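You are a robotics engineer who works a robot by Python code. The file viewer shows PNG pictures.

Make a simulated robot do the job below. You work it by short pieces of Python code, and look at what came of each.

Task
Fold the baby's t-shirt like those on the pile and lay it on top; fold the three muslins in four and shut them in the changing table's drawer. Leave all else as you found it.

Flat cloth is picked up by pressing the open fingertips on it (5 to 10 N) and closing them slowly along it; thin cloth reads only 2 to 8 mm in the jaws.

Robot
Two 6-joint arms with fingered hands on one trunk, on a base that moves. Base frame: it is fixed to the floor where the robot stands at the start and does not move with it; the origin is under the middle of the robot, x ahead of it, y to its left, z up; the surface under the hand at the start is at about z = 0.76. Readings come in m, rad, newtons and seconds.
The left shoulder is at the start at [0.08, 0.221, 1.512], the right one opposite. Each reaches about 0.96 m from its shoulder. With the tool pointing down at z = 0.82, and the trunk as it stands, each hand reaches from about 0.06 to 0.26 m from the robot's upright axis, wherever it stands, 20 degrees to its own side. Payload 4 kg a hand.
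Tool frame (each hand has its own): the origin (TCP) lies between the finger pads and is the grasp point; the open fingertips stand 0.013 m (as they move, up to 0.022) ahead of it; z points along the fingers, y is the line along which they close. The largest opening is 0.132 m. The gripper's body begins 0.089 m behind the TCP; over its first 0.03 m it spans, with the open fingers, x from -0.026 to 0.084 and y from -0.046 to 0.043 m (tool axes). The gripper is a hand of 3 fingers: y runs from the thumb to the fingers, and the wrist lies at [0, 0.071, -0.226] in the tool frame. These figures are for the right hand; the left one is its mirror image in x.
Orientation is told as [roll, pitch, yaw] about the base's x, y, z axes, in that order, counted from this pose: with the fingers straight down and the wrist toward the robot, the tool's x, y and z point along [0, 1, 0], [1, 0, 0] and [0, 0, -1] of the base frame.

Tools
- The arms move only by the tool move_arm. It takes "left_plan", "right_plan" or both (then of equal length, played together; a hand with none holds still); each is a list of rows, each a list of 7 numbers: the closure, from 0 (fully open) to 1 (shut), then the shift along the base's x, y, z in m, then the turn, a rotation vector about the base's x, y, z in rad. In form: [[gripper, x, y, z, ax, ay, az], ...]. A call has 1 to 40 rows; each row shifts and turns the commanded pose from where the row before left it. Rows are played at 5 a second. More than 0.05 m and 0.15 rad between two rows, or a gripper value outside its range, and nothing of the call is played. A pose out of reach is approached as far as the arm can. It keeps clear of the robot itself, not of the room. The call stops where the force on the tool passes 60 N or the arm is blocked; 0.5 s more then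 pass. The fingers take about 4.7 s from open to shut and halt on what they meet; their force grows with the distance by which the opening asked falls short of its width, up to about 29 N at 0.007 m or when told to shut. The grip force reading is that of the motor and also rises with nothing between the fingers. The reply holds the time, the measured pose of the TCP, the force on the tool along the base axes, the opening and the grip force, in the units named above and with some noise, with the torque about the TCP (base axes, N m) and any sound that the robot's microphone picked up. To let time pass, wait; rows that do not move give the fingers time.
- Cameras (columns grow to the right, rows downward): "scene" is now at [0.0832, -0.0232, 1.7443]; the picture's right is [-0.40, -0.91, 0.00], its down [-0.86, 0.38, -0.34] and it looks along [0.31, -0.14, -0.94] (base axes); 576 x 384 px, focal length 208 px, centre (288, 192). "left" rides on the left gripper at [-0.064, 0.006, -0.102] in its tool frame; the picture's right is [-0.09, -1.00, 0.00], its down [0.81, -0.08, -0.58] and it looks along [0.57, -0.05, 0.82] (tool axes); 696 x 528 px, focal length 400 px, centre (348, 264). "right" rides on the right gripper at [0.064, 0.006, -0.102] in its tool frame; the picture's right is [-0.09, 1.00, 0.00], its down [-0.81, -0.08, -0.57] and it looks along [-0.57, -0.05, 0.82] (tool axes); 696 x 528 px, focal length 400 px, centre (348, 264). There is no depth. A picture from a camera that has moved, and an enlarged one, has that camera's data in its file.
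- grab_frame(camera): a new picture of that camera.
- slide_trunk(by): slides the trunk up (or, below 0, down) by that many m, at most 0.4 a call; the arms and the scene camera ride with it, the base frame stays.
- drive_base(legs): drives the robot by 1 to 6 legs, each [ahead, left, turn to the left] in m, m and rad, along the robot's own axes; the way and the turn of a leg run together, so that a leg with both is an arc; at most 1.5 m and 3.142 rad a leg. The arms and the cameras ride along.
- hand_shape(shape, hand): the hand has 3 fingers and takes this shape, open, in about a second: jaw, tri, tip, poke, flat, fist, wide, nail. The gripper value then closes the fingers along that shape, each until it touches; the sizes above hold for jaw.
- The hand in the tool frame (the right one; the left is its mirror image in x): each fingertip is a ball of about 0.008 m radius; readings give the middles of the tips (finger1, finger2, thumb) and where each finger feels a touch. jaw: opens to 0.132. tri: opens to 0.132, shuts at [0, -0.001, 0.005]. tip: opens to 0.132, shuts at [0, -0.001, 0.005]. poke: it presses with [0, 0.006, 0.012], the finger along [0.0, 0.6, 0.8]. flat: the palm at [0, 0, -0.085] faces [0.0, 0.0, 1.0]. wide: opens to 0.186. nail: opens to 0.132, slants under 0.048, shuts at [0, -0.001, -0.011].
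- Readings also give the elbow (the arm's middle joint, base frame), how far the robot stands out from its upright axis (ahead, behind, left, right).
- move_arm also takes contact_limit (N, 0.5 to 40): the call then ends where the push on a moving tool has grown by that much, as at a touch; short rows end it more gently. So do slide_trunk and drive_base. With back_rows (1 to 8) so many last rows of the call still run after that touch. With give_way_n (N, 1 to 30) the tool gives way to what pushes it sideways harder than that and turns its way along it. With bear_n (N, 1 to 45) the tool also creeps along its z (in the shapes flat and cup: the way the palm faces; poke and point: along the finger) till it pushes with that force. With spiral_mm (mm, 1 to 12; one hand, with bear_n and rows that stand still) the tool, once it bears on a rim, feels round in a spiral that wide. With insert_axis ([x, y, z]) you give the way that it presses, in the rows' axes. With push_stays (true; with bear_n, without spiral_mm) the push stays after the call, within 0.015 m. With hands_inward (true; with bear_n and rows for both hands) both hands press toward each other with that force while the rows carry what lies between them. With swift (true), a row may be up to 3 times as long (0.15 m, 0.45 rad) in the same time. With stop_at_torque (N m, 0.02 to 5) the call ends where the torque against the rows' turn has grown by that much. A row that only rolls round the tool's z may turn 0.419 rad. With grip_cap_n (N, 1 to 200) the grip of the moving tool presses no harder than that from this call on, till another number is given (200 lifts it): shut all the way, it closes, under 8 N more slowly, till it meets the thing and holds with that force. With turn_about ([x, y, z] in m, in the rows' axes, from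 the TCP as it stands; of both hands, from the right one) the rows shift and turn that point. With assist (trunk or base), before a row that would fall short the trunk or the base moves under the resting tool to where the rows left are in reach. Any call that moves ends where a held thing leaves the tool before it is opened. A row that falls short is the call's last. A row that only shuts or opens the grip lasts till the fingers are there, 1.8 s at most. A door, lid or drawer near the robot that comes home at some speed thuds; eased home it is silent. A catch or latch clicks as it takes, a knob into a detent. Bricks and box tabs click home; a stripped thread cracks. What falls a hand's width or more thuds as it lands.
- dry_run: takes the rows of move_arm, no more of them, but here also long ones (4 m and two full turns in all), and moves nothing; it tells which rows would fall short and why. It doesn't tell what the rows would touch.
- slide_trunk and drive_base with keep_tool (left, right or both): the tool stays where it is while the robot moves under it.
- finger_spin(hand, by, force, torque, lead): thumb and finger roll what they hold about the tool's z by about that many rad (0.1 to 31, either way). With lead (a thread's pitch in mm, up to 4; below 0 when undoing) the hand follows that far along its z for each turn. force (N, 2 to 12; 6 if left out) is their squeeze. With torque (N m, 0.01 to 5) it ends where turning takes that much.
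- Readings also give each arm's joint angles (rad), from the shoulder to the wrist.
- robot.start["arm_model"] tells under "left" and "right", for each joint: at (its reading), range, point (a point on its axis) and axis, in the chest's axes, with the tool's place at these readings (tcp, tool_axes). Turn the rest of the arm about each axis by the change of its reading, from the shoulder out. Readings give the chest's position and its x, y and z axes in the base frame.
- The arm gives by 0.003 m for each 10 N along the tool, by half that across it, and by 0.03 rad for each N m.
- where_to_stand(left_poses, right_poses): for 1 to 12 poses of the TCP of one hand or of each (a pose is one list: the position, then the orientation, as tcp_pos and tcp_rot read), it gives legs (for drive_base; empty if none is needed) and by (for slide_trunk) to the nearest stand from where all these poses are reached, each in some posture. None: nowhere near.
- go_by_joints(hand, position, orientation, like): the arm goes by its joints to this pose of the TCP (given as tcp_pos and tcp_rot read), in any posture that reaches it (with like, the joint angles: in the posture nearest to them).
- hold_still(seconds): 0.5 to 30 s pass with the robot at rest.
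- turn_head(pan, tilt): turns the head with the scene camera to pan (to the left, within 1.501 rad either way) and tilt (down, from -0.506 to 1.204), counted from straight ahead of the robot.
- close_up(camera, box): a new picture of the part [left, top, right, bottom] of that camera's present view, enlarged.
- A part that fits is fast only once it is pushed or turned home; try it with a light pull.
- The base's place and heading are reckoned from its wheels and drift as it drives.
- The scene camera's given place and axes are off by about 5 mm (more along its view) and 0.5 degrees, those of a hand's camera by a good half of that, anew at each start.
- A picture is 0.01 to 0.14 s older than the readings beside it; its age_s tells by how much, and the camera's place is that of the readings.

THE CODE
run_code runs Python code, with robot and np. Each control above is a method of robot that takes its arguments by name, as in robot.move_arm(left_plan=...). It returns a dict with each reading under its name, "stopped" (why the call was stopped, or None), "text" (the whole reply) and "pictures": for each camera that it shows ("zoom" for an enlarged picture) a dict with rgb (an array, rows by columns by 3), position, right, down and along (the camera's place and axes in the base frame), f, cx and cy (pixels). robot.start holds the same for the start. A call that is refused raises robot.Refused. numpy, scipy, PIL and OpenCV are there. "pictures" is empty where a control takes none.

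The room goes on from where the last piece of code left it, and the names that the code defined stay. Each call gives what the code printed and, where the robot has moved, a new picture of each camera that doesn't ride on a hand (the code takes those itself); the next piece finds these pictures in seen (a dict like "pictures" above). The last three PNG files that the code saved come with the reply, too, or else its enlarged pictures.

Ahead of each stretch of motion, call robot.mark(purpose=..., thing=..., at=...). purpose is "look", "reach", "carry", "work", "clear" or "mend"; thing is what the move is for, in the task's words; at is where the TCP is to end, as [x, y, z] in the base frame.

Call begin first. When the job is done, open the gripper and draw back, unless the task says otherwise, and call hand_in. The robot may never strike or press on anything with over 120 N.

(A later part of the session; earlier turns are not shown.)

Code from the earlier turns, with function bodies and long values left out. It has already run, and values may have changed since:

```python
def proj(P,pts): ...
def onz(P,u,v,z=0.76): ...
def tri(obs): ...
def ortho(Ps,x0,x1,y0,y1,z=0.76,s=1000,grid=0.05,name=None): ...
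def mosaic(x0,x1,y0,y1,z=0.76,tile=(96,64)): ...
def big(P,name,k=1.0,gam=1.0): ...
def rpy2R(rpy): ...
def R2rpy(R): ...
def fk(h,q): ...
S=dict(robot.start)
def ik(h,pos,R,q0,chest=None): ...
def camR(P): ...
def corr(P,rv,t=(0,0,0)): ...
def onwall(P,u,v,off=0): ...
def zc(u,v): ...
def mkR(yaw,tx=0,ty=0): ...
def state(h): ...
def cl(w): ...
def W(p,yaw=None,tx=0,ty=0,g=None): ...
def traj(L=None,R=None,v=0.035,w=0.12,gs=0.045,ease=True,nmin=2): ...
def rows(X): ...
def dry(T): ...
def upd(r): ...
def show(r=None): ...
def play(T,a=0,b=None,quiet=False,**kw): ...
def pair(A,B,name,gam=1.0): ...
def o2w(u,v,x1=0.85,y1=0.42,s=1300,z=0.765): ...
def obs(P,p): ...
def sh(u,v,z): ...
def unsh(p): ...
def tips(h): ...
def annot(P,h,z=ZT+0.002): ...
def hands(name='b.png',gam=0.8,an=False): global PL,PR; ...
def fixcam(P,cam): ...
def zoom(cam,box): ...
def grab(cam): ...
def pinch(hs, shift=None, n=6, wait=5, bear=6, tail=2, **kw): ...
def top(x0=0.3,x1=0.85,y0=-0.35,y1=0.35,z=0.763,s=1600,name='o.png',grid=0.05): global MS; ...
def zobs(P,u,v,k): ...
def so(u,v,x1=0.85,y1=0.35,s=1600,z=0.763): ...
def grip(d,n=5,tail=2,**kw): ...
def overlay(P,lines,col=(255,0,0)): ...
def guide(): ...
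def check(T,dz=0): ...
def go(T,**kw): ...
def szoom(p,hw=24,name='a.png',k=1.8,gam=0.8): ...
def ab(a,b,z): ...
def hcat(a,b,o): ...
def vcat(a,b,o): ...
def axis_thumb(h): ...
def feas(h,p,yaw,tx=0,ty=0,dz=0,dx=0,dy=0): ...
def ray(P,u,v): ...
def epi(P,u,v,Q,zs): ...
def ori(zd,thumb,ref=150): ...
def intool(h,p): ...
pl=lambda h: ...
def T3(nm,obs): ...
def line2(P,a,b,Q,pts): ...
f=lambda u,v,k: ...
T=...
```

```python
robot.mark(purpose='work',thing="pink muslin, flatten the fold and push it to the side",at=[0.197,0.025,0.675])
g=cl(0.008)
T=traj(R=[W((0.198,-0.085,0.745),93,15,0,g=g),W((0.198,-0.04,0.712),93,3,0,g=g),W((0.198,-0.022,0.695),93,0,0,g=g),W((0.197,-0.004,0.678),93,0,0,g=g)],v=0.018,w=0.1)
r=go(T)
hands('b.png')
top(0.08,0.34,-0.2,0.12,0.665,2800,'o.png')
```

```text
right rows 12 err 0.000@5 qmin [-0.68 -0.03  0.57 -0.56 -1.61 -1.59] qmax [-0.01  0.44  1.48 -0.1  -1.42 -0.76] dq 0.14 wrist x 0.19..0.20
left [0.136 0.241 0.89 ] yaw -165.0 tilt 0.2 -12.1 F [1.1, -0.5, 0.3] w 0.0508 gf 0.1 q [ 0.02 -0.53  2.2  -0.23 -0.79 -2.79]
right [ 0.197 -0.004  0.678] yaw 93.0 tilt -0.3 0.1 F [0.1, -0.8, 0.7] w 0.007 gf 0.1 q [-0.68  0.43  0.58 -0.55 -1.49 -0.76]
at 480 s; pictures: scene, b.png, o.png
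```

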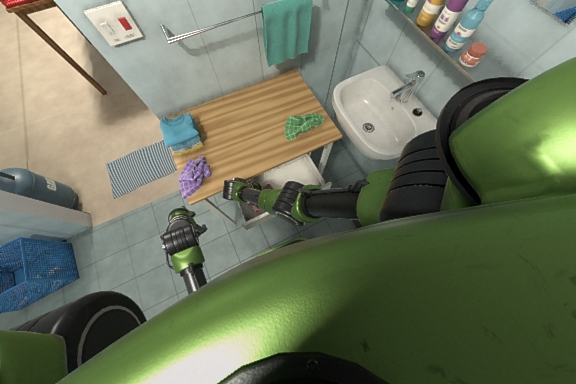

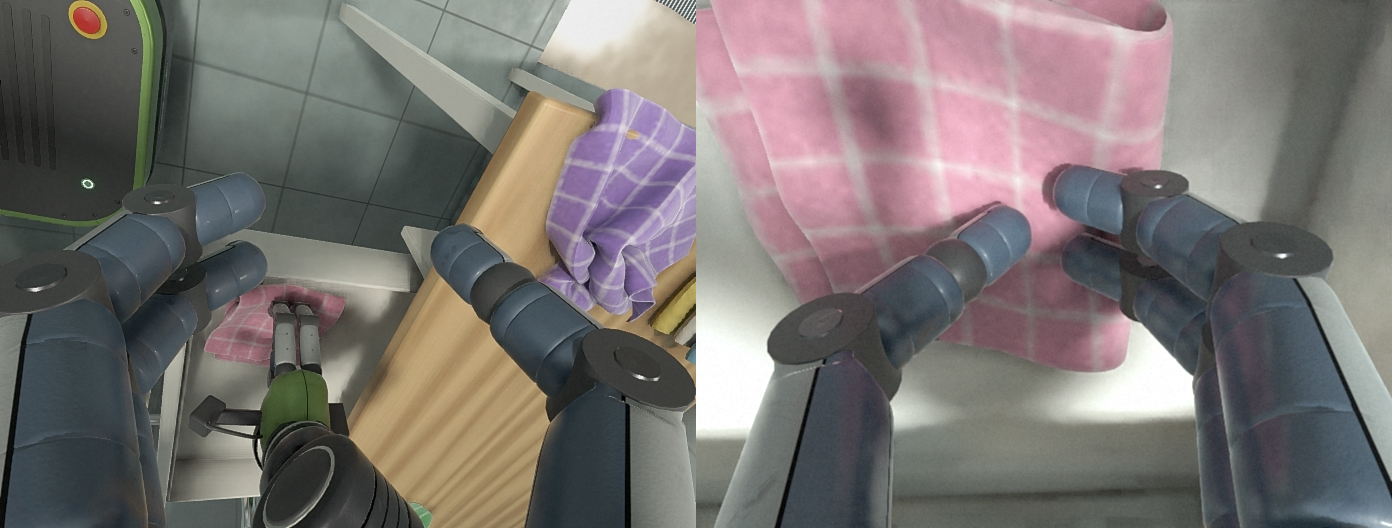

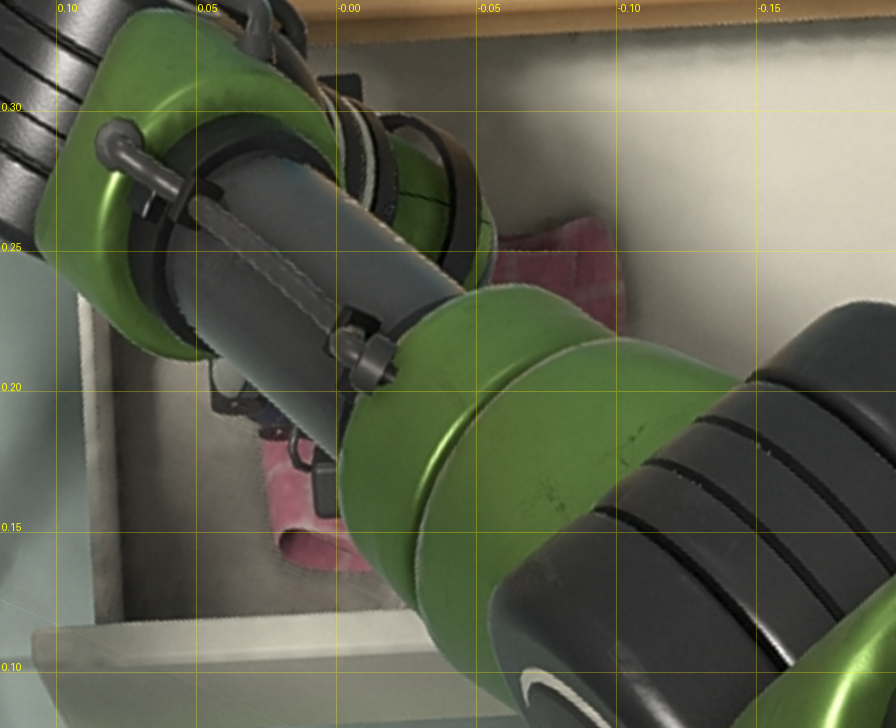

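```python
import inspect
print(state('left'),state('right'))
```

```text
[ 0.136  0.241  0.89  -2.88   0.003 -0.21   0.621] [ 0.197 -0.004  0.678  1.623 -0.005  0.002  0.939]
at 480 s; pictures: none, as the robot has not moved
```

```python
P=grab('scene');big(P,'a.png',2.2,0.8)
hands('b.png')
Z=szoom((0.2,-0.1,0.66),hw=70,name='c.png',k=2)
show();print(tips('right'))
```

```text
left [0.136 0.241 0.89 ] yaw -165.0 tilt 0.2 -12.1 F [1.1, -0.5, 0.3] w 0.0508 gf 0.1 q [ 0.02 -0.53  2.2  -0.23 -0.79 -2.79]
right [ 0.197 -0.004  0.678] yaw 93.0 tilt -0.3 0.1 F [0.1, -0.8, 0.7] w 0.007 gf 0.1 q [-0.68  0.43  0.58 -0.55 -1.49 -0.76]
[[ 0.184  0.006  0.674]
 [ 0.208  0.008  0.673]
 [ 0.197 -0.018  0.674]]
at 480 s; pictures: a.png, b.png, c.png
```

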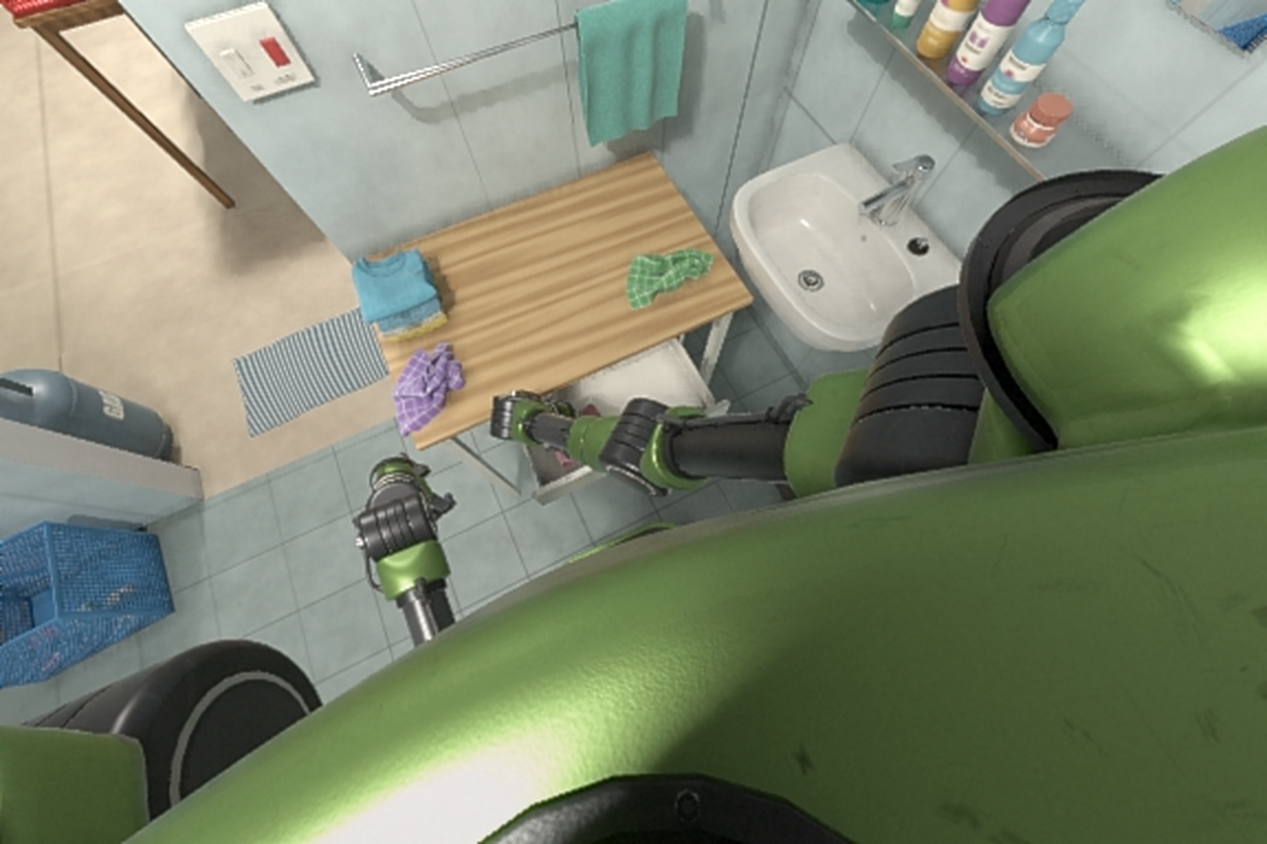

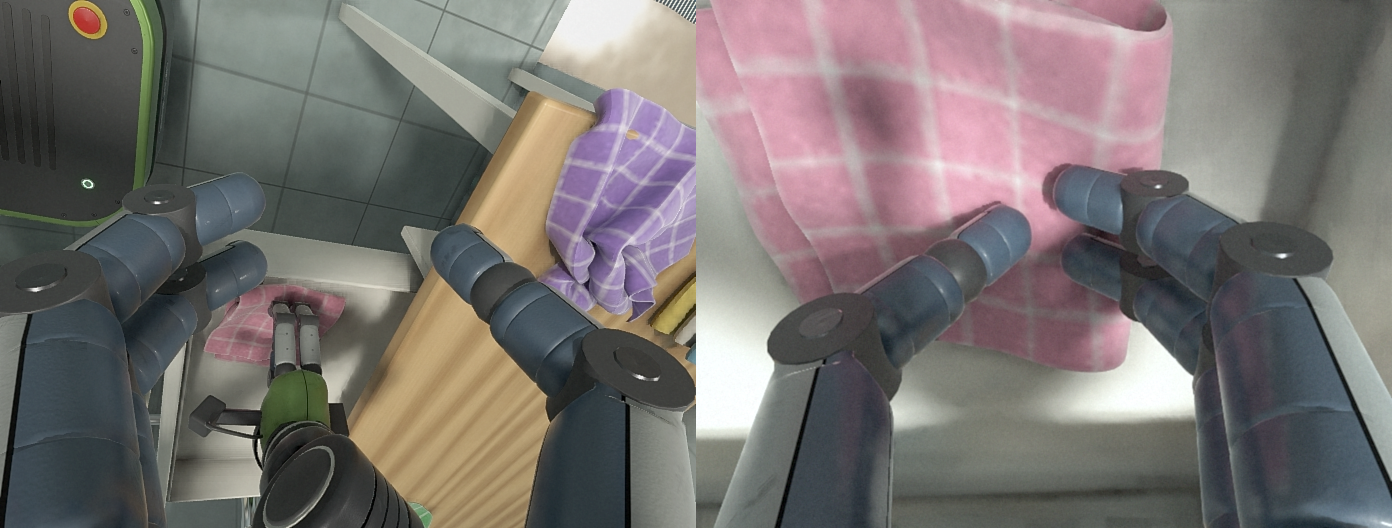

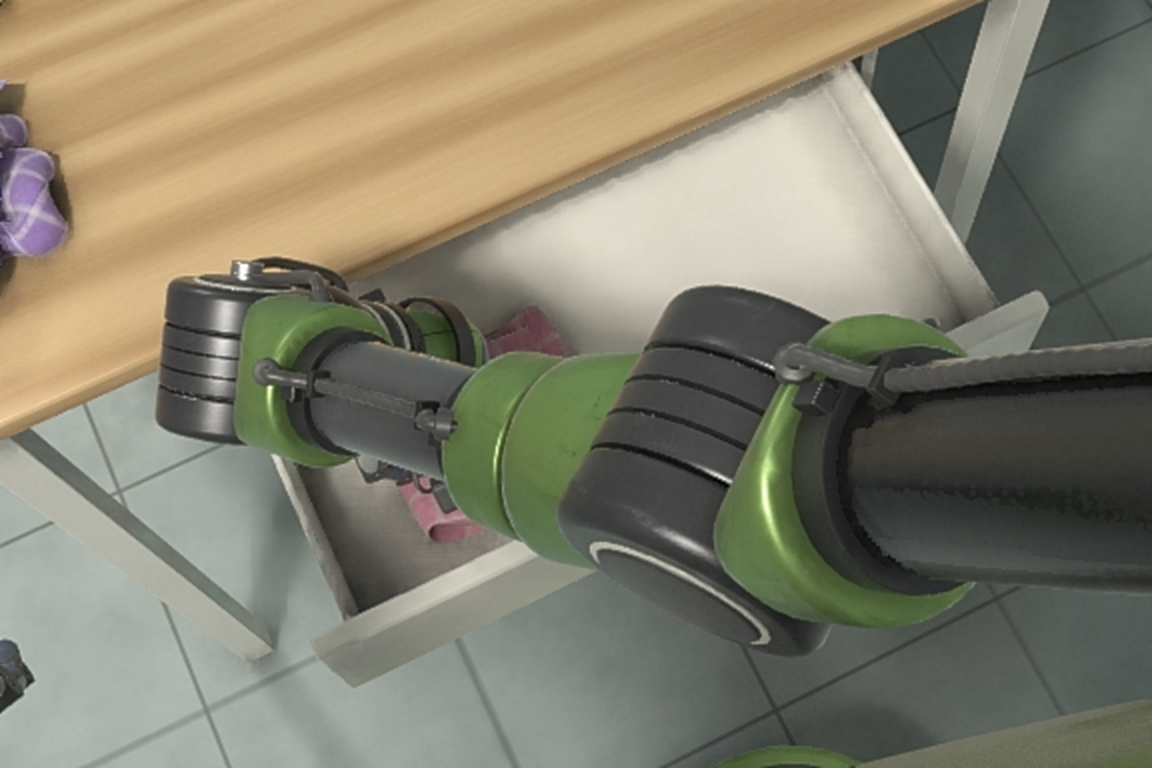

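```python
T=traj(R=[W((0.197,-0.004,0.665),93),W((0.195,0.026,0.665),93)],v=0.01);check(T)
Zg=szoom((0.46,-0.39,0.77),hw=26,name='a.png',k=2.2)
Zp=szoom((0.41,0.22,0.77),hw=30,name='b.png',k=2.2)
print(S['chest position'],S.get('base_pos'),[k for k in S])
```

```text
right rows 7 err 0.008@7 qmin [-0.73  0.44  0.21 -0.56 -1.48 -0.76] qmax [-0.68  0.61  0.56 -0.54 -1.31 -0.63] dq 0.13 wrist x 0.19..0.19
[-0.2452, -0.0005, 1.4417] None ['stopped', 'text', 'clock', 'left_tcp_pos', 'left_tcp_rot', 'left_force', 'left_ft_torque', 'left_width', 'left_grip_force', 'left_shape', 'left_fingertips', 'left_joint angles', 'left_elbow', 'right_tcp_pos', 'right_tcp_rot', 'right_force', 'right_ft_torque', 'right_width', 'right_grip_force', 'right_shape', 'right_fingertips', 'right_joint angles', 'right_elbow', 'trunk travel left (down, up)', 'robot x, y, heading', 'stands out', 'chest position', 'chest axes', 'head pan, tilt', 'pictures', 'arm_model', "left joints allow a turn about the tool's z of", "right joints allow a turn about the tool's z of", 'left_mean force', 'right_mean force', 'right hand out of reach, approached as far as the arm can', 'left_still pressing with', 'stopped in row 10 (left hand)', 'stopped in row 5 (right hand)', 'stopped in row 7 (left hand)', 'left hand out of reach, approached as far as the arm can', 'left_touch', 'stopped in row 13 (left hand)', 'right_still pressing with', 'right_touch']
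at 480 s; pictures: a.png, b.png
```

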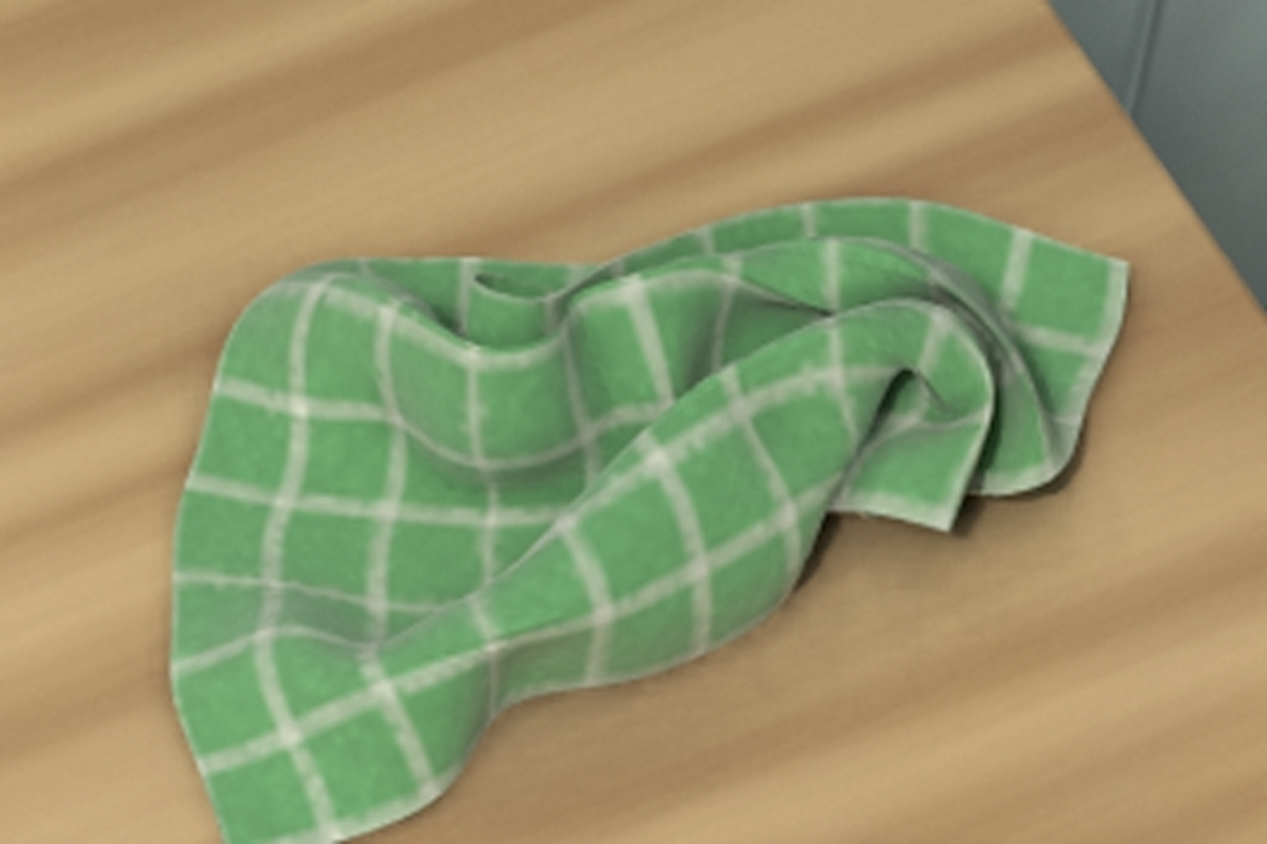

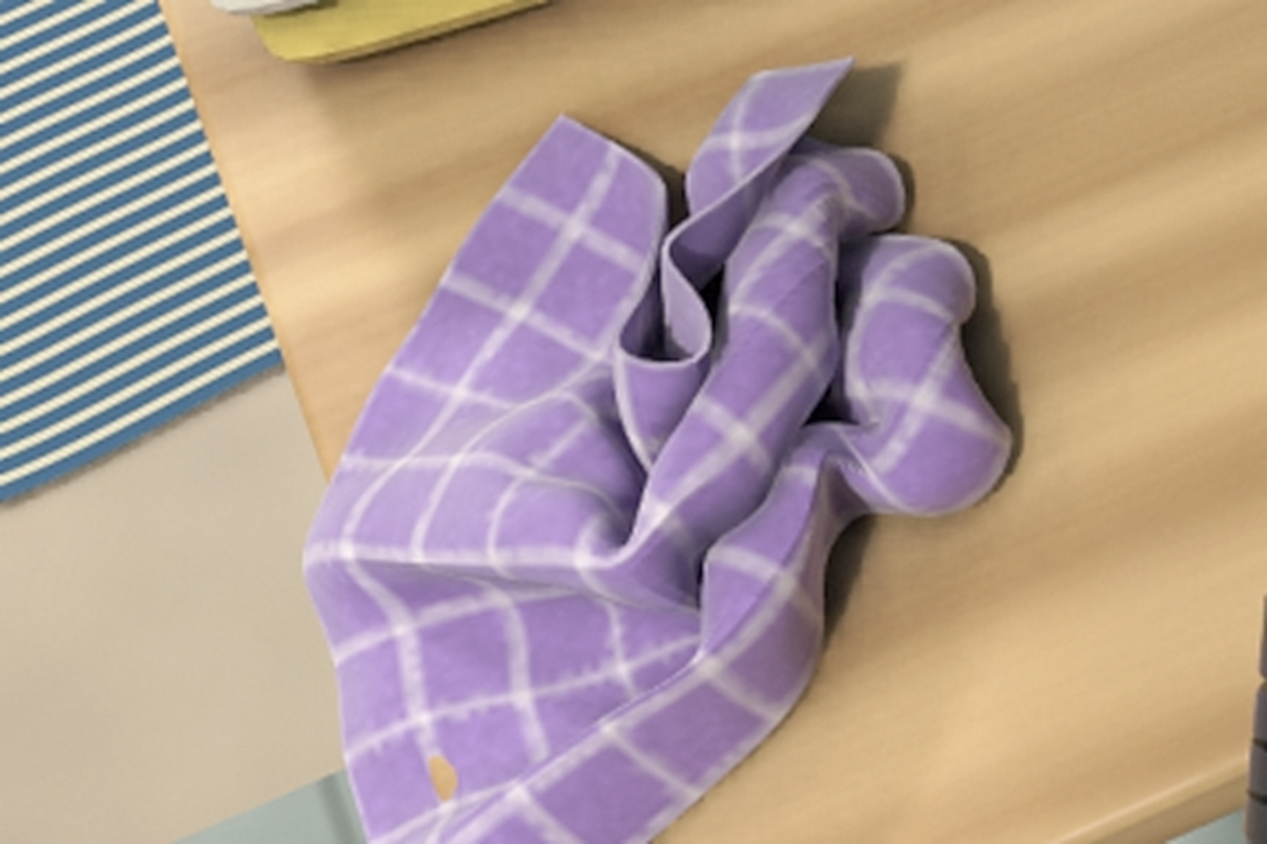

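```python
keys=[('L hang','left',(0.46,0.0,1.045),-180,0,0),('R hang','right',(0.46,-0.206,1.045),172,0,0),
('L back','left',(0.285,0.0,0.856),-180,0,0),('R back','right',(0.285,-0.206,0.856),172,0,0),
('L end','left',(0.46,0.0,0.795),-180,0,33),('R end','right',(0.46,-0.206,0.795),172,0,33),
('L tw0','left',(0.38,-0.10,0.765),-91,0,0),('L tw1','left',(0.38,-0.10,0.765),-177,0,0),
('R os','right',(0.262,-0.1,0.748),3,3.4,-65),('R up','right',(0.2,-0.15,0.905),93,30,0),('R dn','right',(0.2,-0.2,0.69),93,42,0),('R pat','right',(0.2,-0.15,0.675),93,0,0),
('R OH','right',(0.076,-0.136,0.68),3,3.9,-74.9),('R green','right',(0.417,-0.445,0.775),30,0,-45)]
for dx,dz in ((0,-0.1),(0,-0.18),(0.05,-0.1),(0.1,-0.05),(0.1,-0.1),(0.13,0)):
    print('dx',dx,'dz',dz)
    for n,h,p,yw,tx,ty in keys:
        e,q=feas(h,p,yw,tx,ty,dz,dx,0);print('   ',n,'%.3f'%e,q)
print(robot.start['arm_model']['right'])
```

```text
dx 0 dz -0.1
    L hang 0.000 [-0.37  0.8   1.38 -0.24 -1.52 -2.83]
    R hang 0.000 [-0.05  0.7   1.56 -0.12 -1.58 -3.  ]
    L back 0.000 [-0.52  0.2   1.78 -0.34 -1.36 -2.65]
    R back 0.000 [-0.07  0.05  1.96 -0.13 -1.33 -2.95]
    L end 0.056 [-0.31  1.05  0.21 -0.05 -1.03 -2.8 ]
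    R end 0.033 [-0.04  1.03  0.21 -0.1  -1.07 -2.95]
    L tw0 0.029 [-0.62  0.98  0.21 -0.56 -1.57 -0.86]
    L tw1 0.000 [-0.59  0.58  0.94 -0.49 -0.98 -2.33]
    R os 0.000 [-0.42 -0.26  1.76 -0.17 -1.09  0.41]
    R up 0.032 [-0.04  0.    2.12 -0.18 -2.01 -1.67]
    R dn 0.000 [ 0.2  -0.01  1.51  0.04 -1.48 -1.82]
    R pat 0.000 [-0.38  0.04  1.44 -0.66 -1.7  -1.27]
    R OH 0.000 [-1.04 -0.62  1.65 -0.72 -0.8   1.44]
    R green 0.000 [ 0.38  0.34  1.27 -0.25 -1.35 -0.75]
dx 0 dz -0.18
    L hang 0.000 [-0.37  0.92  1.4  -0.24 -1.66 -2.87]
    R hang 0.005 [-0.05  0.84  1.58 -0.12 -1.73 -3.  ]
    L back 0.000 [-0.52  0.28  1.92 -0.33 -1.57 -2.72]
    R back 0.000 [-0.07  0.15  2.1  -0.13 -1.56 -2.98]
    L end 0.033 [-0.31  1.15  0.21 -0.04 -1.18 -2.81]
    R end 0.010 [-0.04  1.14  0.21 -0.1  -1.22 -2.96]
    L tw0 0.002 [-0.62  1.08  0.21 -0.56 -1.71 -0.93]
    L tw1 0.000 [-0.59  0.56  1.19 -0.43 -1.2  -2.45]
    R os 0.000 [-0.42 -0.27  2.   -0.15 -1.32  0.37]
    R up 0.084 [-0.02 -0.01  2.26 -0.15 -2.01 -1.69]
    R dn 0.000 [ 0.2  -0.02  1.76  0.04 -1.71 -1.81]
    R pat 0.000 [-0.38  0.02  1.69 -0.7  -1.89 -1.42]
    R OH 0.000 [-1.04 -0.73  1.96 -0.62 -0.96  1.28]
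    R green 0.000 [ 0.38  0.35  1.48 -0.25 -1.57 -0.81]
dx 0.05 dz -0.1
    L hang 0.000 [-0.41  0.69  1.59 -0.26 -1.62 -2.83]
    R hang 0.002 [-0.05  0.6   1.77 -0.12 -1.67 -3.  ]
    L back 0.000 [-0.58  0.09  1.92 -0.37 -1.41 -2.61]
    R back 0.000 [-0.08 -0.07  2.1  -0.14 -1.34 -2.94]
    L end 0.022 [-0.33  1.03  0.21 -0.05 -1.08 -2.79]
    R end 0.000 [-0.04  0.92  0.39 -0.1  -1.2  -2.96]
    L tw0 0.001 [-0.66  0.96  0.21 -0.54 -1.63 -0.82]
    L tw1 0.000 [-0.65  0.43  1.17 -0.49 -1.09 -2.32]
    R os 0.000 [-0.5  -0.38  1.85 -0.21 -1.08  0.51]
    R up 0.033 [-0.04 -0.14  2.26 -0.18 -2.01 -1.66]
    R dn 0.000 [ 0.24 -0.14  1.64  0.04 -1.48 -1.85]
    R pat 0.000 [-0.43 -0.08  1.58 -0.65 -1.74 -1.23]
    R OH 0.000 [ 1.5  -0.92  1.66  0.81 -0.91 -2.12]
    R green 0.000 [ 0.42  0.21  1.45 -0.24 -1.39 -0.8 ]
dx 0.1 dz -0.05
    L hang 0.000 [-0.45  0.51  1.74 -0.28 -1.61 -2.8 ]
    R hang 0.000 [-0.06  0.41  1.92 -0.12 -1.64 -3.  ]
    L back 0.000 [-0.66 -0.05  1.92 -0.42 -1.32 -2.49]
    R back 0.000 [-0.09 -0.25  2.11 -0.16 -1.18 -2.91]
    L end 0.007 [-0.35  0.94  0.21 -0.05 -1.02 -2.76]
    R end 0.000 [-0.05  0.67  0.71 -0.1  -1.27 -2.96]
    L tw0 0.000 [-0.72  0.76  0.45 -0.52 -1.69 -0.8 ]
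    L tw1 0.000 [-0.71  0.33  1.18 -0.54 -1.04 -2.21]
    R os 0.000 [-0.63 -0.44  1.74 -0.29 -0.94  0.7 ]
    R up 0.000 [-0.08 -0.26  2.28 -0.19 -2.   -1.62]
    R dn 0.000 [ 0.28 -0.23  1.58  0.05 -1.32 -1.9 ]
    R pat 0.000 [-0.5  -0.17  1.5  -0.62 -1.66 -1.09]
    R OH 0.000 [ 0.93 -0.83  1.43  1.18 -0.54 -2.02]
    R green 0.000 [ 0.47  0.09  1.46 -0.23 -1.27 -0.83]
dx 0.1 dz -0.1
    L hang 0.000 [-0.45  0.59  1.78 -0.29 -1.72 -2.83]
    R hang 0.004 [-0.06  0.5   1.95 -0.13 -1.76 -3.  ]
    L back 0.000 [-0.66 -0.01  2.04 -0.41 -1.45 -2.55]
    R back 0.000 [-0.09 -0.21  2.23 -0.15 -1.34 -2.93]
    L end 0.000 [-0.35  0.81  0.62 -0.04 -1.31 -2.77]
    R end 0.000 [-0.05  0.63  0.94 -0.09 -1.46 -2.98]
    L tw0 0.000 [-0.72  0.65  0.81 -0.55 -1.91 -0.93]
    L tw1 0.000 [-0.71  0.31  1.35 -0.5  -1.17 -2.29]
    R os 0.000 [-0.63 -0.49  1.92 -0.26 -1.07  0.66]
    R up 0.030 [-0.05 -0.28  2.39 -0.18 -2.01 -1.65]
    R dn 0.000 [ 0.28 -0.27  1.76  0.04 -1.47 -1.9 ]
    R pat 0.000 [-0.5  -0.2   1.69 -0.64 -1.78 -1.17]
    R OH 0.000 [ 0.93 -0.95  1.65  1.04 -0.59 -1.84]
    R green 0.000 [ 0.47  0.09  1.61 -0.22 -1.41 -0.86]
dx 0.13 dz 0
    L hang 0.000 [-0.47  0.38  1.79 -0.3  -1.53 -2.75]
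    R hang 0.000 [-0.06  0.27  1.96 -0.13 -1.54 -2.99]
    L back 0.000 [-0.72 -0.13  1.86 -0.47 -1.21 -2.37]
    R back 0.000 [-0.1  -0.34  2.04 -0.18 -1.02 -2.86]
    L end 0.010 [-0.37  0.86  0.21 -0.06 -0.94 -2.73]
    R end 0.000 [-0.05  0.61  0.67 -0.1  -1.17 -2.95]
    L tw0 0.005 [-0.75  0.8   0.21 -0.5  -1.52 -0.68]
    L tw1 0.000 [-0.75  0.3   1.08 -0.61 -0.95 -2.08]
    R os 0.000 [-0.73 -0.44  1.57 -0.37 -0.82  0.89]
    R up 0.000 [-0.09 -0.38  2.23 -0.18 -1.82 -1.58]
    R dn 0.000 [ 0.31 -0.25  1.43  0.05 -1.16 -1.95]
    R pat 0.000 [-0.55 -0.17  1.35 -0.6  -1.56 -0.95]
    R OH 0.000 [ 0.72 -0.72  1.14  1.67 -0.41 -2.36]
    R green 0.000 [ 0.5   0.05  1.36 -0.23 -1.13 -0.83]
{'at': [0.4105, 0.18832, 0.0, 1.15872, -0.28431, -1.98723, -0.43947], 'range': [[-1.8675, 1.8675], [-1.15192, 2.16421], [0.0, 0.0], [0.03491, 2.56563], [-2.86234, 2.86234], [-2.00713, 2.00713], [-3.00197, 3.00197]], 'point': [[0.0776, -0.22, 0.1038], [0.0778, -0.2201, 0.0002], [0.0972, -0.2285, -0.1103], [0.1769, -0.2632, -0.3609], [0.2671, -0.3024, -0.4221], [0.4751, -0.3929, -0.4733], [0.4302, -0.393, -0.527]], 'axis': [[0.0015, -0.0005, -1.0], [-0.3991, -0.9169, -0.0001], [0.0, 0.0, 0.0], [-0.3991, -0.9169, -0.0001], [0.8944, -0.3892, -0.2204], [-0.3264, -0.9048, 0.2735], [-0.6415, -0.0005, -0.7671]], 'slides': [False, False, False, False, False, False, False], 'tcp': [0.4048, -0.3931, -0.699], 'tool_axes': [[0.0, 1.0, -0.0006], [1.0, 0.0, 0.0017], [0.0017, -0.0006, -1.0]]}
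at 480 s; pictures: none, as the robot has not moved
```

```python
T=traj(R=[W((0.197,-0.003,0.676),93,3,-1),W((0.195,0.024,0.675),93,8,-3)],v=0.006,w=0.05);check(T);dry(T)
robot.mark(purpose='carry',thing='pink muslin',at=[0.195,0.024,0.675])
r=go(T,bear_n=3)
hands('b.png')
```

```text
right rows 8 err 0.000@2 qmin [-0.69  0.33  0.56 -0.55 -1.48 -0.79] qmax [-0.66  0.44  0.75 -0.48 -1.41 -0.76] dq 0.06 wrist x 0.18..0.19
every row is in reach
right fingertips at the last pose, as now bent (base frame): [[0.183, 0.035, 0.671], [0.207, 0.037, 0.673], [0.196, 0.012, 0.67]]
right rows 8 err 0.000@2 qmin [-0.69  0.33  0.56 -0.55 -1.48 -0.79] qmax [-0.66  0.44  0.75 -0.48 -1.41 -0.76] dq 0.06 wrist x 0.18..0.19
left [0.136 0.241 0.89 ] yaw -165.0 tilt 0.2 -12.1 F [0.9, -0.7, 0.2] w 0.0508 gf 0.0 q [ 0.02 -0.53  2.2  -0.23 -0.79 -2.79]
right [0.195 0.024 0.675] yaw 93.0 tilt 7.9 -3.1 F [-0.9, -0.7, 0.8] w 0.0075 gf 0.0 q [-0.69  0.35  0.73 -0.48 -1.42 -0.76]
at 482 s; pictures: scene, b.png
```

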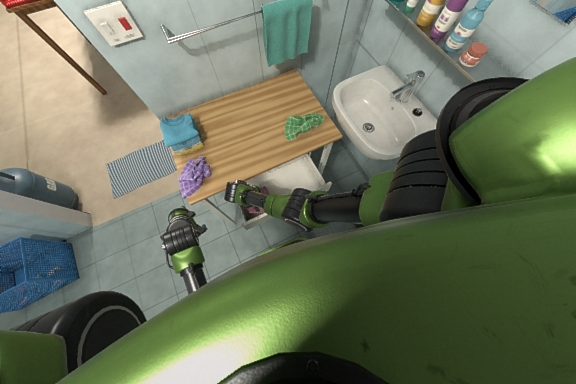

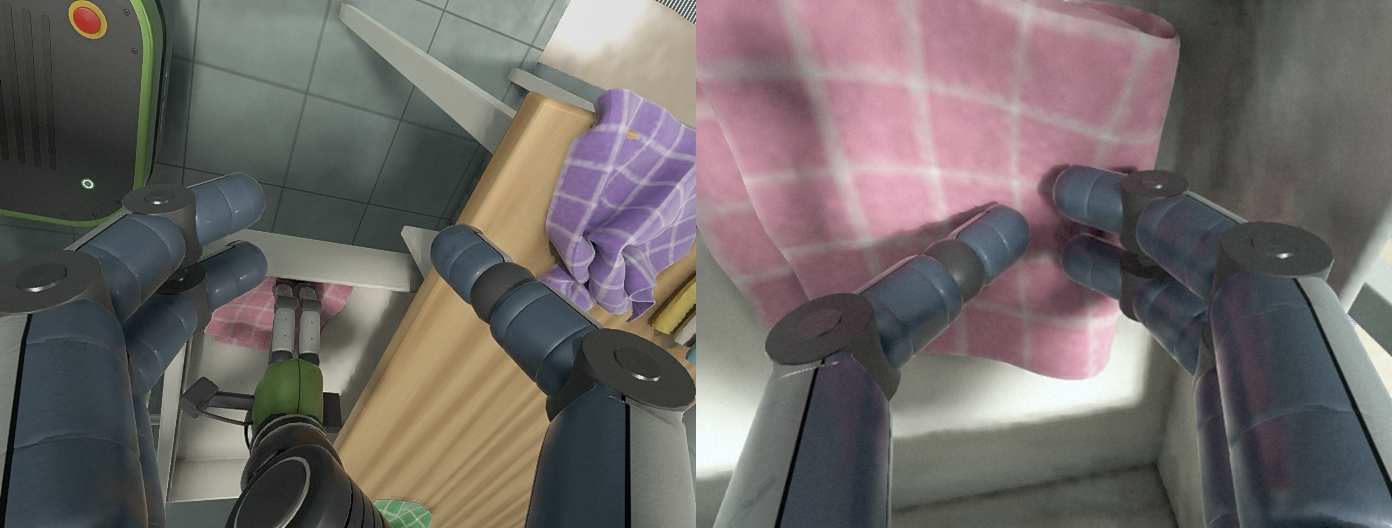

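```python
top(0.25,0.60,0.05,0.38,z=0.765,s=2600,name='o.png')
Zl=zoom('left',[500,60,696,340]);big(Zl,'a.png',1.3,0.8)
keys=[('L press','left',(0.40,0.235,0.772),-165,0,0),('L tw','left',(0.30,0.03,0.772),-49,0,0),
('L os','left',(0.262,0.06,0.748),3,3.4,-65),('R os','right',(0.27,-0.14,0.748),3,3.4,-65),
('L hang','left',(0.33,0.06,1.045),3,0,-30),('R hang','right',(0.33,-0.146,1.045),3,0,-30),
('L out','left',(0.50,0.06,0.856),3,0,-25),('R out','right',(0.50,-0.146,0.856),3,0,-25),
('L end','left',(0.35,0.06,0.79),3,0,-35),('R end','right',(0.35,-0.146,0.79),3,0,-35),
('L tw0','left',(0.39,-0.04,0.772),-87,0,0),('L tw1','left',(0.39,-0.04,0.772),3,0,0),
('R tw0','right',(0.39,-0.04,0.772),93,0,0),('R tw1','right',(0.39,-0.04,0.772),3,0,0),
('R up','right',(0.2,-0.15,0.905),93,30,0),('R dn','right',(0.2,-0.2,0.69),93,42,0),('R pat','right',(0.2,-0.15,0.675),93,0,0),
('R green','right',(0.46,-0.37,0.772),93,0,0)]
for dx,dz in ((0,-0.06),(0.1,0),(0.1,-0.06),(0.13,-0.03)):
    print('dx',dx,'dz',dz)
    for n,h,p,yw,tx,ty in keys:
        e,q=feas(h,p,yw,tx,ty,dz,dx,0);print('   ',n,'%.3f'%e,q)
```

```text
dx 0 dz -0.06
    L press 0.000 [-0.    0.33  1.23 -0.22 -0.89 -2.79]
    L tw 0.009 [-0.44  0.61  0.75 -0.29 -2.01 -0.45]
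    L os 0.000 [-0.59 -0.17  1.56 -0.3  -1.05  0.75]
    R os 0.000 [-0.27 -0.25  1.63 -0.11 -0.95  0.26]
    L hang 0.115 [-0.35  0.23  1.92  0.09 -2.01  0.46]
    R hang 0.123 [-0.18  0.15  2.01 -0.02 -2.01  0.13]
    L out 0.000 [-0.24  0.94  0.44  0.09 -1.63  0.28]
    R out 0.000 [-0.13  0.84  0.63 -0.   -1.74  0.08]
    L end 0.000 [-0.33  0.24  1.4   0.06 -1.72  0.39]
    R end 0.000 [-0.18  0.19  1.47 -0.02 -1.75  0.13]
    L tw0 0.028 [-0.53  0.93  0.21 -0.56 -1.52 -0.84]
    L tw1 0.046 [-0.39  0.95  0.21  0.28 -1.71  0.4 ]
    R tw0 0.000 [-0.43  0.86  0.31 -0.64 -1.49 -1.03]
    R tw1 0.031 [-0.29  0.93  0.21  0.15 -1.77  0.21]
    R up 0.005 [-0.05  0.01  2.04 -0.19 -2.01 -1.65]
    R dn 0.000 [ 0.2   0.02  1.36  0.04 -1.35 -1.83]
    R pat 0.000 [-0.38  0.07  1.28 -0.66 -1.6  -1.19]
    R green 0.014 [ 0.12  0.92  0.21 -0.78 -1.1  -1.39]
dx 0.1 dz 0
    L press 0.000 [-0.01  0.06  1.41 -0.24 -0.81 -2.76]
    L tw 0.011 [-0.53  0.32  1.04 -0.23 -2.01 -0.36]
    L os 0.000 [-0.83 -0.3   1.48 -0.42 -0.94  1.1 ]
    R os 0.000 [-0.42 -0.42  1.56 -0.22 -0.74  0.5 ]
    L hang 0.088 [-0.45 -0.06  2.17  0.1  -2.01  0.55]
    R hang 0.094 [-0.23 -0.16  2.24 -0.   -2.01  0.18]
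    L out 0.000 [-0.28  0.51  1.05  0.11 -1.8   0.34]
    R out 0.000 [-0.15  0.46  1.13  0.01 -1.85  0.1 ]
    L end 0.000 [-0.42  0.    1.53  0.07 -1.6   0.47]
    R end 0.000 [-0.23 -0.06  1.6  -0.01 -1.63  0.18]
    L tw0 0.000 [-0.62  0.76  0.3  -0.53 -1.55 -0.75]
    L tw1 0.012 [-0.45  0.82  0.21  0.32 -1.64  0.43]
    R tw0 0.000 [-0.51  0.45  0.86 -0.62 -1.65 -1.06]
    R tw1 0.000 [-0.34  0.68  0.47  0.19 -1.82  0.27]
    R up 0.000 [-0.08 -0.3   2.16 -0.18 -1.84 -1.59]
    R dn 0.000 [ 0.28 -0.18  1.37  0.05 -1.17 -1.91]
    R pat 0.000 [-0.5  -0.11  1.29 -0.62 -1.53 -0.99]
    R green 0.000 [ 0.14  0.5   0.78 -0.73 -1.22 -1.53]
dx 0.1 dz -0.06
    L press 0.000 [-0.01  0.04  1.61 -0.21 -0.98 -2.81]
    L tw 0.061 [-0.51  0.29  1.15 -0.25 -2.01 -0.41]
    L os 0.000 [-0.83 -0.36  1.72 -0.38 -1.1   1.02]
    R os 0.000 [-0.42 -0.49  1.79 -0.19 -0.9   0.45]
    L hang 0.123 [-0.45 -0.07  2.27  0.1  -2.01  0.56]
    R hang 0.129 [-0.23 -0.18  2.36 -0.01 -2.01  0.18]
    L out 0.000 [-0.28  0.5   1.23  0.11 -1.98  0.36]
    R out 0.005 [-0.15  0.46  1.3   0.01 -2.01  0.1 ]
    L end 0.000 [-0.42 -0.01  1.72  0.07 -1.77  0.48]
    R end 0.000 [-0.23 -0.07  1.78 -0.01 -1.8   0.18]
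    L tw0 0.000 [-0.62  0.57  0.85 -0.55 -1.86 -0.93]
    L tw1 0.000 [-0.45  0.66  0.68  0.34 -1.96  0.54]
    R tw0 0.000 [-0.51  0.4   1.13 -0.64 -1.82 -1.19]
    R tw1 0.019 [-0.34  0.63  0.7   0.2  -2.01  0.31]
    R up 0.004 [-0.07 -0.26  2.3  -0.19 -2.01 -1.63]
    R dn 0.000 [ 0.28 -0.24  1.61  0.05 -1.35 -1.9 ]
    R pat 0.000 [-0.5  -0.17  1.54 -0.62 -1.69 -1.1 ]
    R green 0.000 [ 0.14  0.43  1.07 -0.69 -1.39 -1.68]
dx 0.13 dz -0.03
    L press 0.000 [-0.01 -0.03  1.6  -0.22 -0.9  -2.79]
    L tw 0.047 [-0.55  0.21  1.21 -0.22 -2.01 -0.35]
    L os 0.000 [-0.94 -0.38  1.63 -0.42 -1.05  1.17]
    R os 0.000 [-0.5  -0.52  1.71 -0.25 -0.81  0.58]
    L hang 0.105 [-0.49 -0.15  2.31  0.1  -2.01  0.6 ]
    R hang 0.110 [-0.26 -0.26  2.39 -0.   -2.01  0.2 ]
    L out 0.000 [-0.3   0.41  1.29  0.12 -1.94  0.37]
    R out 0.000 [-0.16  0.36  1.36  0.01 -1.99  0.11]
    L end 0.000 [-0.46 -0.08  1.7   0.07 -1.69  0.51]
    R end 0.000 [-0.25 -0.15  1.77 -0.01 -1.71  0.2 ]
    L tw0 0.000 [-0.65  0.51  0.87 -0.53 -1.83 -0.88]
    L tw1 0.000 [-0.47  0.58  0.74  0.35 -1.93  0.55]
    R tw0 0.000 [-0.54  0.33  1.14 -0.62 -1.79 -1.13]
    R tw1 0.012 [-0.36  0.5   0.84  0.22 -2.01  0.33]
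    R up 0.000 [-0.09 -0.36  2.3  -0.19 -1.91 -1.6 ]
    R dn 0.000 [ 0.31 -0.29  1.56  0.05 -1.25 -1.94]
    R pat 0.000 [-0.55 -0.21  1.48 -0.6  -1.64 -1.01]
    R green 0.000 [ 0.15  0.35  1.11 -0.7  -1.35 -1.66]
at 482 s; pictures: o.png, a.png
```

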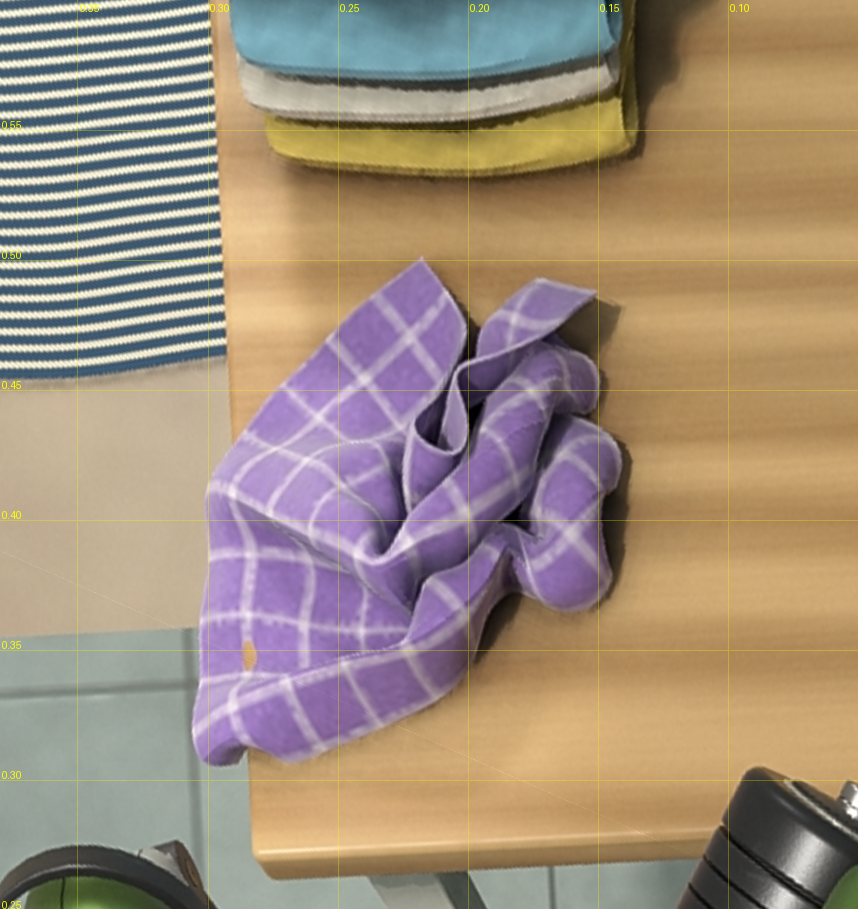

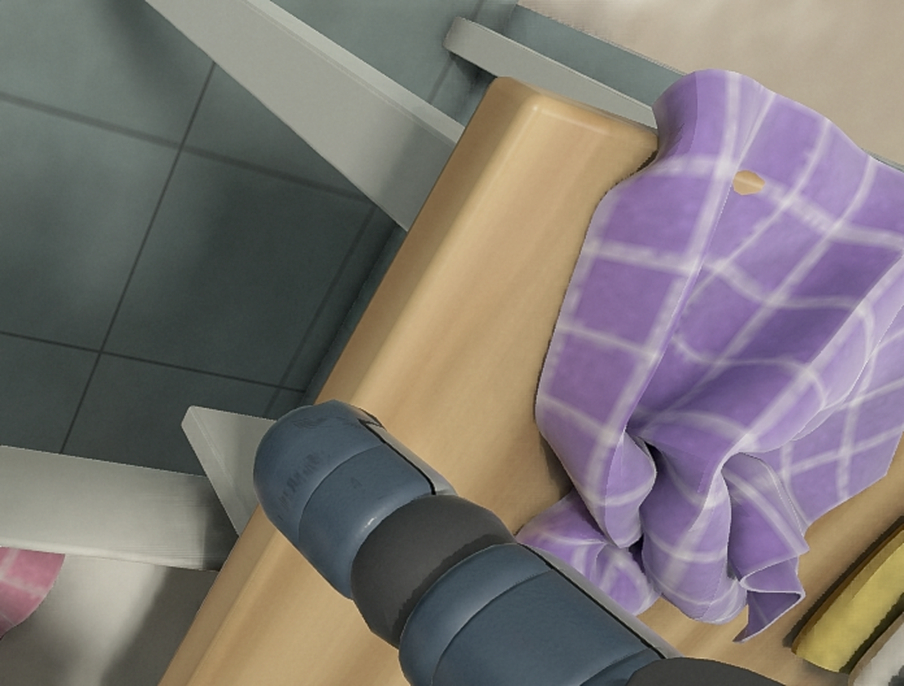

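```python
keys=[('L press','left',(0.392,0.203,0.772),-20,0,0),('L above','left',(0.392,0.203,0.82),-20,0,-8),('L mid','left',(0.36,0.11,0.772),40,0,0),('L tw','left',(0.32,0.05,0.772),103,0,0),
('L tw up','left',(0.28,0.09,0.84),60,0,-25),
('L os','left',(0.262,0.15,0.748),3,3.4,-65),('R os','right',(0.27,-0.06,0.748),3,3.4,-65),
('L hang','left',(0.33,0.08,1.045),3,0,-60),('R hang','right',(0.33,-0.126,1.045),3,0,-60),
('L out','left',(0.50,0.08,0.856),3,0,-45),('R out','right',(0.50,-0.126,0.856),3,0,-45),
('L end','left',(0.35,0.08,0.79),3,0,-45),('R end','right',(0.35,-0.126,0.79),3,0,-45),
('R ready0','right',(0.12,-0.12,0.83),3,3.4,-55),
('R green0','right',(0.45,-0.37,0.772),93,0,0),('R green1','right',(0.33,-0.10,0.772),93,0,0)]
for dx,dz in ((0.1,0),(0.08,0)):
    print('dx',dx,'dz',dz)
    for n,h,p,yw,tx,ty in keys:
        e,q=feas(h,p,yw,tx,ty,dz,dx,0);print('   ',n,'%.3f'%e,q)
print(S['stands out'])
```

```text
dx 0.1 dz 0
    L press 0.000 [-0.07  0.48  0.81 -0.19 -1.97 -0.28]
    L above 0.020 [-0.08  0.32  1.18 -0.2  -2.01 -0.3 ]
    L mid 0.000 [-0.13  0.33  1.06  0.52 -1.86  0.86]
    L tw 0.000 [-0.26  0.02  1.45  0.66 -1.19  1.9 ]
    L tw up 0.000 [-0.24 -0.24  1.9  -2.58  1.48 -1.99]
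    L os 0.000 [-0.47 -0.43  1.57 -0.31 -0.78  0.71]
    R os 0.000 [-0.75 -0.31  1.49 -0.36 -0.87  0.89]
    L hang 0.000 [-0.52 -0.2   2.34 -0.15 -1.82  0.5 ]
    R hang 0.000 [-0.4  -0.24  2.37 -0.17 -1.82  0.29]
    L out 0.000 [-0.29  0.26  1.35  0.01 -1.52  0.33]
    R out 0.000 [-0.22  0.24  1.38 -0.05 -1.54  0.17]
    L end 0.000 [-0.42 -0.11  1.6  -0.01 -1.4   0.46]
    R end 0.000 [-0.31 -0.14  1.63 -0.06 -1.42  0.28]
    R ready0 0.000 [-1.13 -0.73  2.05 -0.24 -1.2   1.14]
    R green0 0.000 [ 0.15  0.46  0.85 -0.73 -1.24 -1.55]
    R green1 0.000 [-0.46  0.18  1.26 -0.64 -1.72 -1.18]
dx 0.08 dz 0
    L press 0.000 [-0.07  0.58  0.64 -0.18 -1.9  -0.27]
    L above 0.012 [-0.07  0.39  1.1  -0.2  -2.01 -0.29]
    L mid 0.000 [-0.12  0.4   0.95  0.51 -1.83  0.84]
    L tw 0.000 [-0.25  0.08  1.39  0.66 -1.19  1.89]
    L tw up 0.000 [-0.22 -0.19  1.85 -2.58  1.49 -2.  ]
    L os 0.000 [-0.43 -0.39  1.54 -0.28 -0.78  0.65]
    R os 0.000 [-0.7  -0.27  1.46 -0.34 -0.86  0.82]
    L hang 0.000 [-0.49 -0.15  2.29 -0.14 -1.82  0.47]
    R hang 0.000 [-0.37 -0.19  2.33 -0.16 -1.82  0.27]
    L out 0.000 [-0.28  0.32  1.27  0.01 -1.49  0.32]
    R out 0.000 [-0.21  0.3   1.3  -0.05 -1.52  0.17]
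    L end 0.000 [-0.39 -0.06  1.55 -0.   -1.4   0.44]
    R end 0.000 [-0.3  -0.09  1.58 -0.06 -1.42  0.26]
    R ready0 0.000 [-0.97 -0.7   2.05 -0.22 -1.18  0.97]
    R green0 0.000 [ 0.14  0.55  0.7  -0.74 -1.2  -1.51]
    R green1 0.000 [-0.44  0.23  1.19 -0.64 -1.69 -1.18]
[0.49, 0.29, 0.33, 0.32]
at 482 s; pictures: none, as the robot has not moved
```

```python
T=traj(R=[W((0.195,0.018,0.72),93,8,-3),W((0.17,-0.03,0.80),70,8,-18,cl(0.02)),W((0.10,-0.12,0.82),3,3.4,-60,cl(0.05))],v=0.04,w=0.14)
check(T);dry(T)
robot.mark(purpose='clear',thing='pink muslin',at=[0.10,-0.12,0.82])
r=go(T)
robot.mark(purpose='reach',thing='purple muslin',at=[0.221,0.241,0.89])
r=robot.drive_base(legs=[[0.085,0,0]]);upd(r);show(r);print(S['robot x, y, heading'],S['chest position'])
top(0.05,0.60,-0.15,0.38,z=0.765,s=1900,name='o.png')
Z=szoom((0.2,-0.0,0.66),hw=40,name='c.png',k=1.5)
```

```text
right rows 19 err 0.000@0 qmin [-0.71 -0.6   0.72 -0.48 -1.84 -0.87] qmax [-0.65  0.35  1.95 -0.22 -1.06  0.74] dq 0.17 wrist x -0.06..0.18
every row is in reach
right fingertips at the last pose, as now bent (base frame): [[0.109, -0.107, 0.828], [0.111, -0.131, 0.828], [0.097, -0.12, 0.807]]
right rows 19 err 0.000@0 qmin [-0.71 -0.6   0.72 -0.48 -1.84 -0.87] qmax [-0.65  0.35  1.95 -0.22 -1.06  0.74] dq 0.17 wrist x -0.06..0.18
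left [0.136 0.24  0.89 ] yaw -165.0 tilt 0.2 -12.1 F [1.0, -0.4, 0.0] w 0.0508 gf 0.0 q [ 0.02 -0.53  2.2  -0.23 -0.79 -2.79]
right [ 0.1  -0.12  0.82] yaw 3.1 tilt 3.6 -59.9 F [-1.8, -1.8, 1.2] w 0.0473 gf 0.1 q [-0.72 -0.61  1.94 -0.24 -1.06  0.74]
left [0.219 0.24  0.891] yaw -164.9 tilt 0.2 -12.2 F [0.7, -0.3, 0.4] w 0.0508 gf 0.0 q [ 0.01 -0.53  2.21 -0.23 -0.79 -2.78]
right [ 0.184 -0.12   0.821] yaw 3.2 tilt 3.7 -59.9 F [-1.7, -2.1, 1.5] w 0.0473 gf 0.1 q [-0.71 -0.61  1.94 -0.24 -1.06  0.74]
[-0.1626, -0.0011, -0.007] [-0.1626, -0.0015, 1.4417]
at 488 s; pictures: scene, o.png, c.png
```

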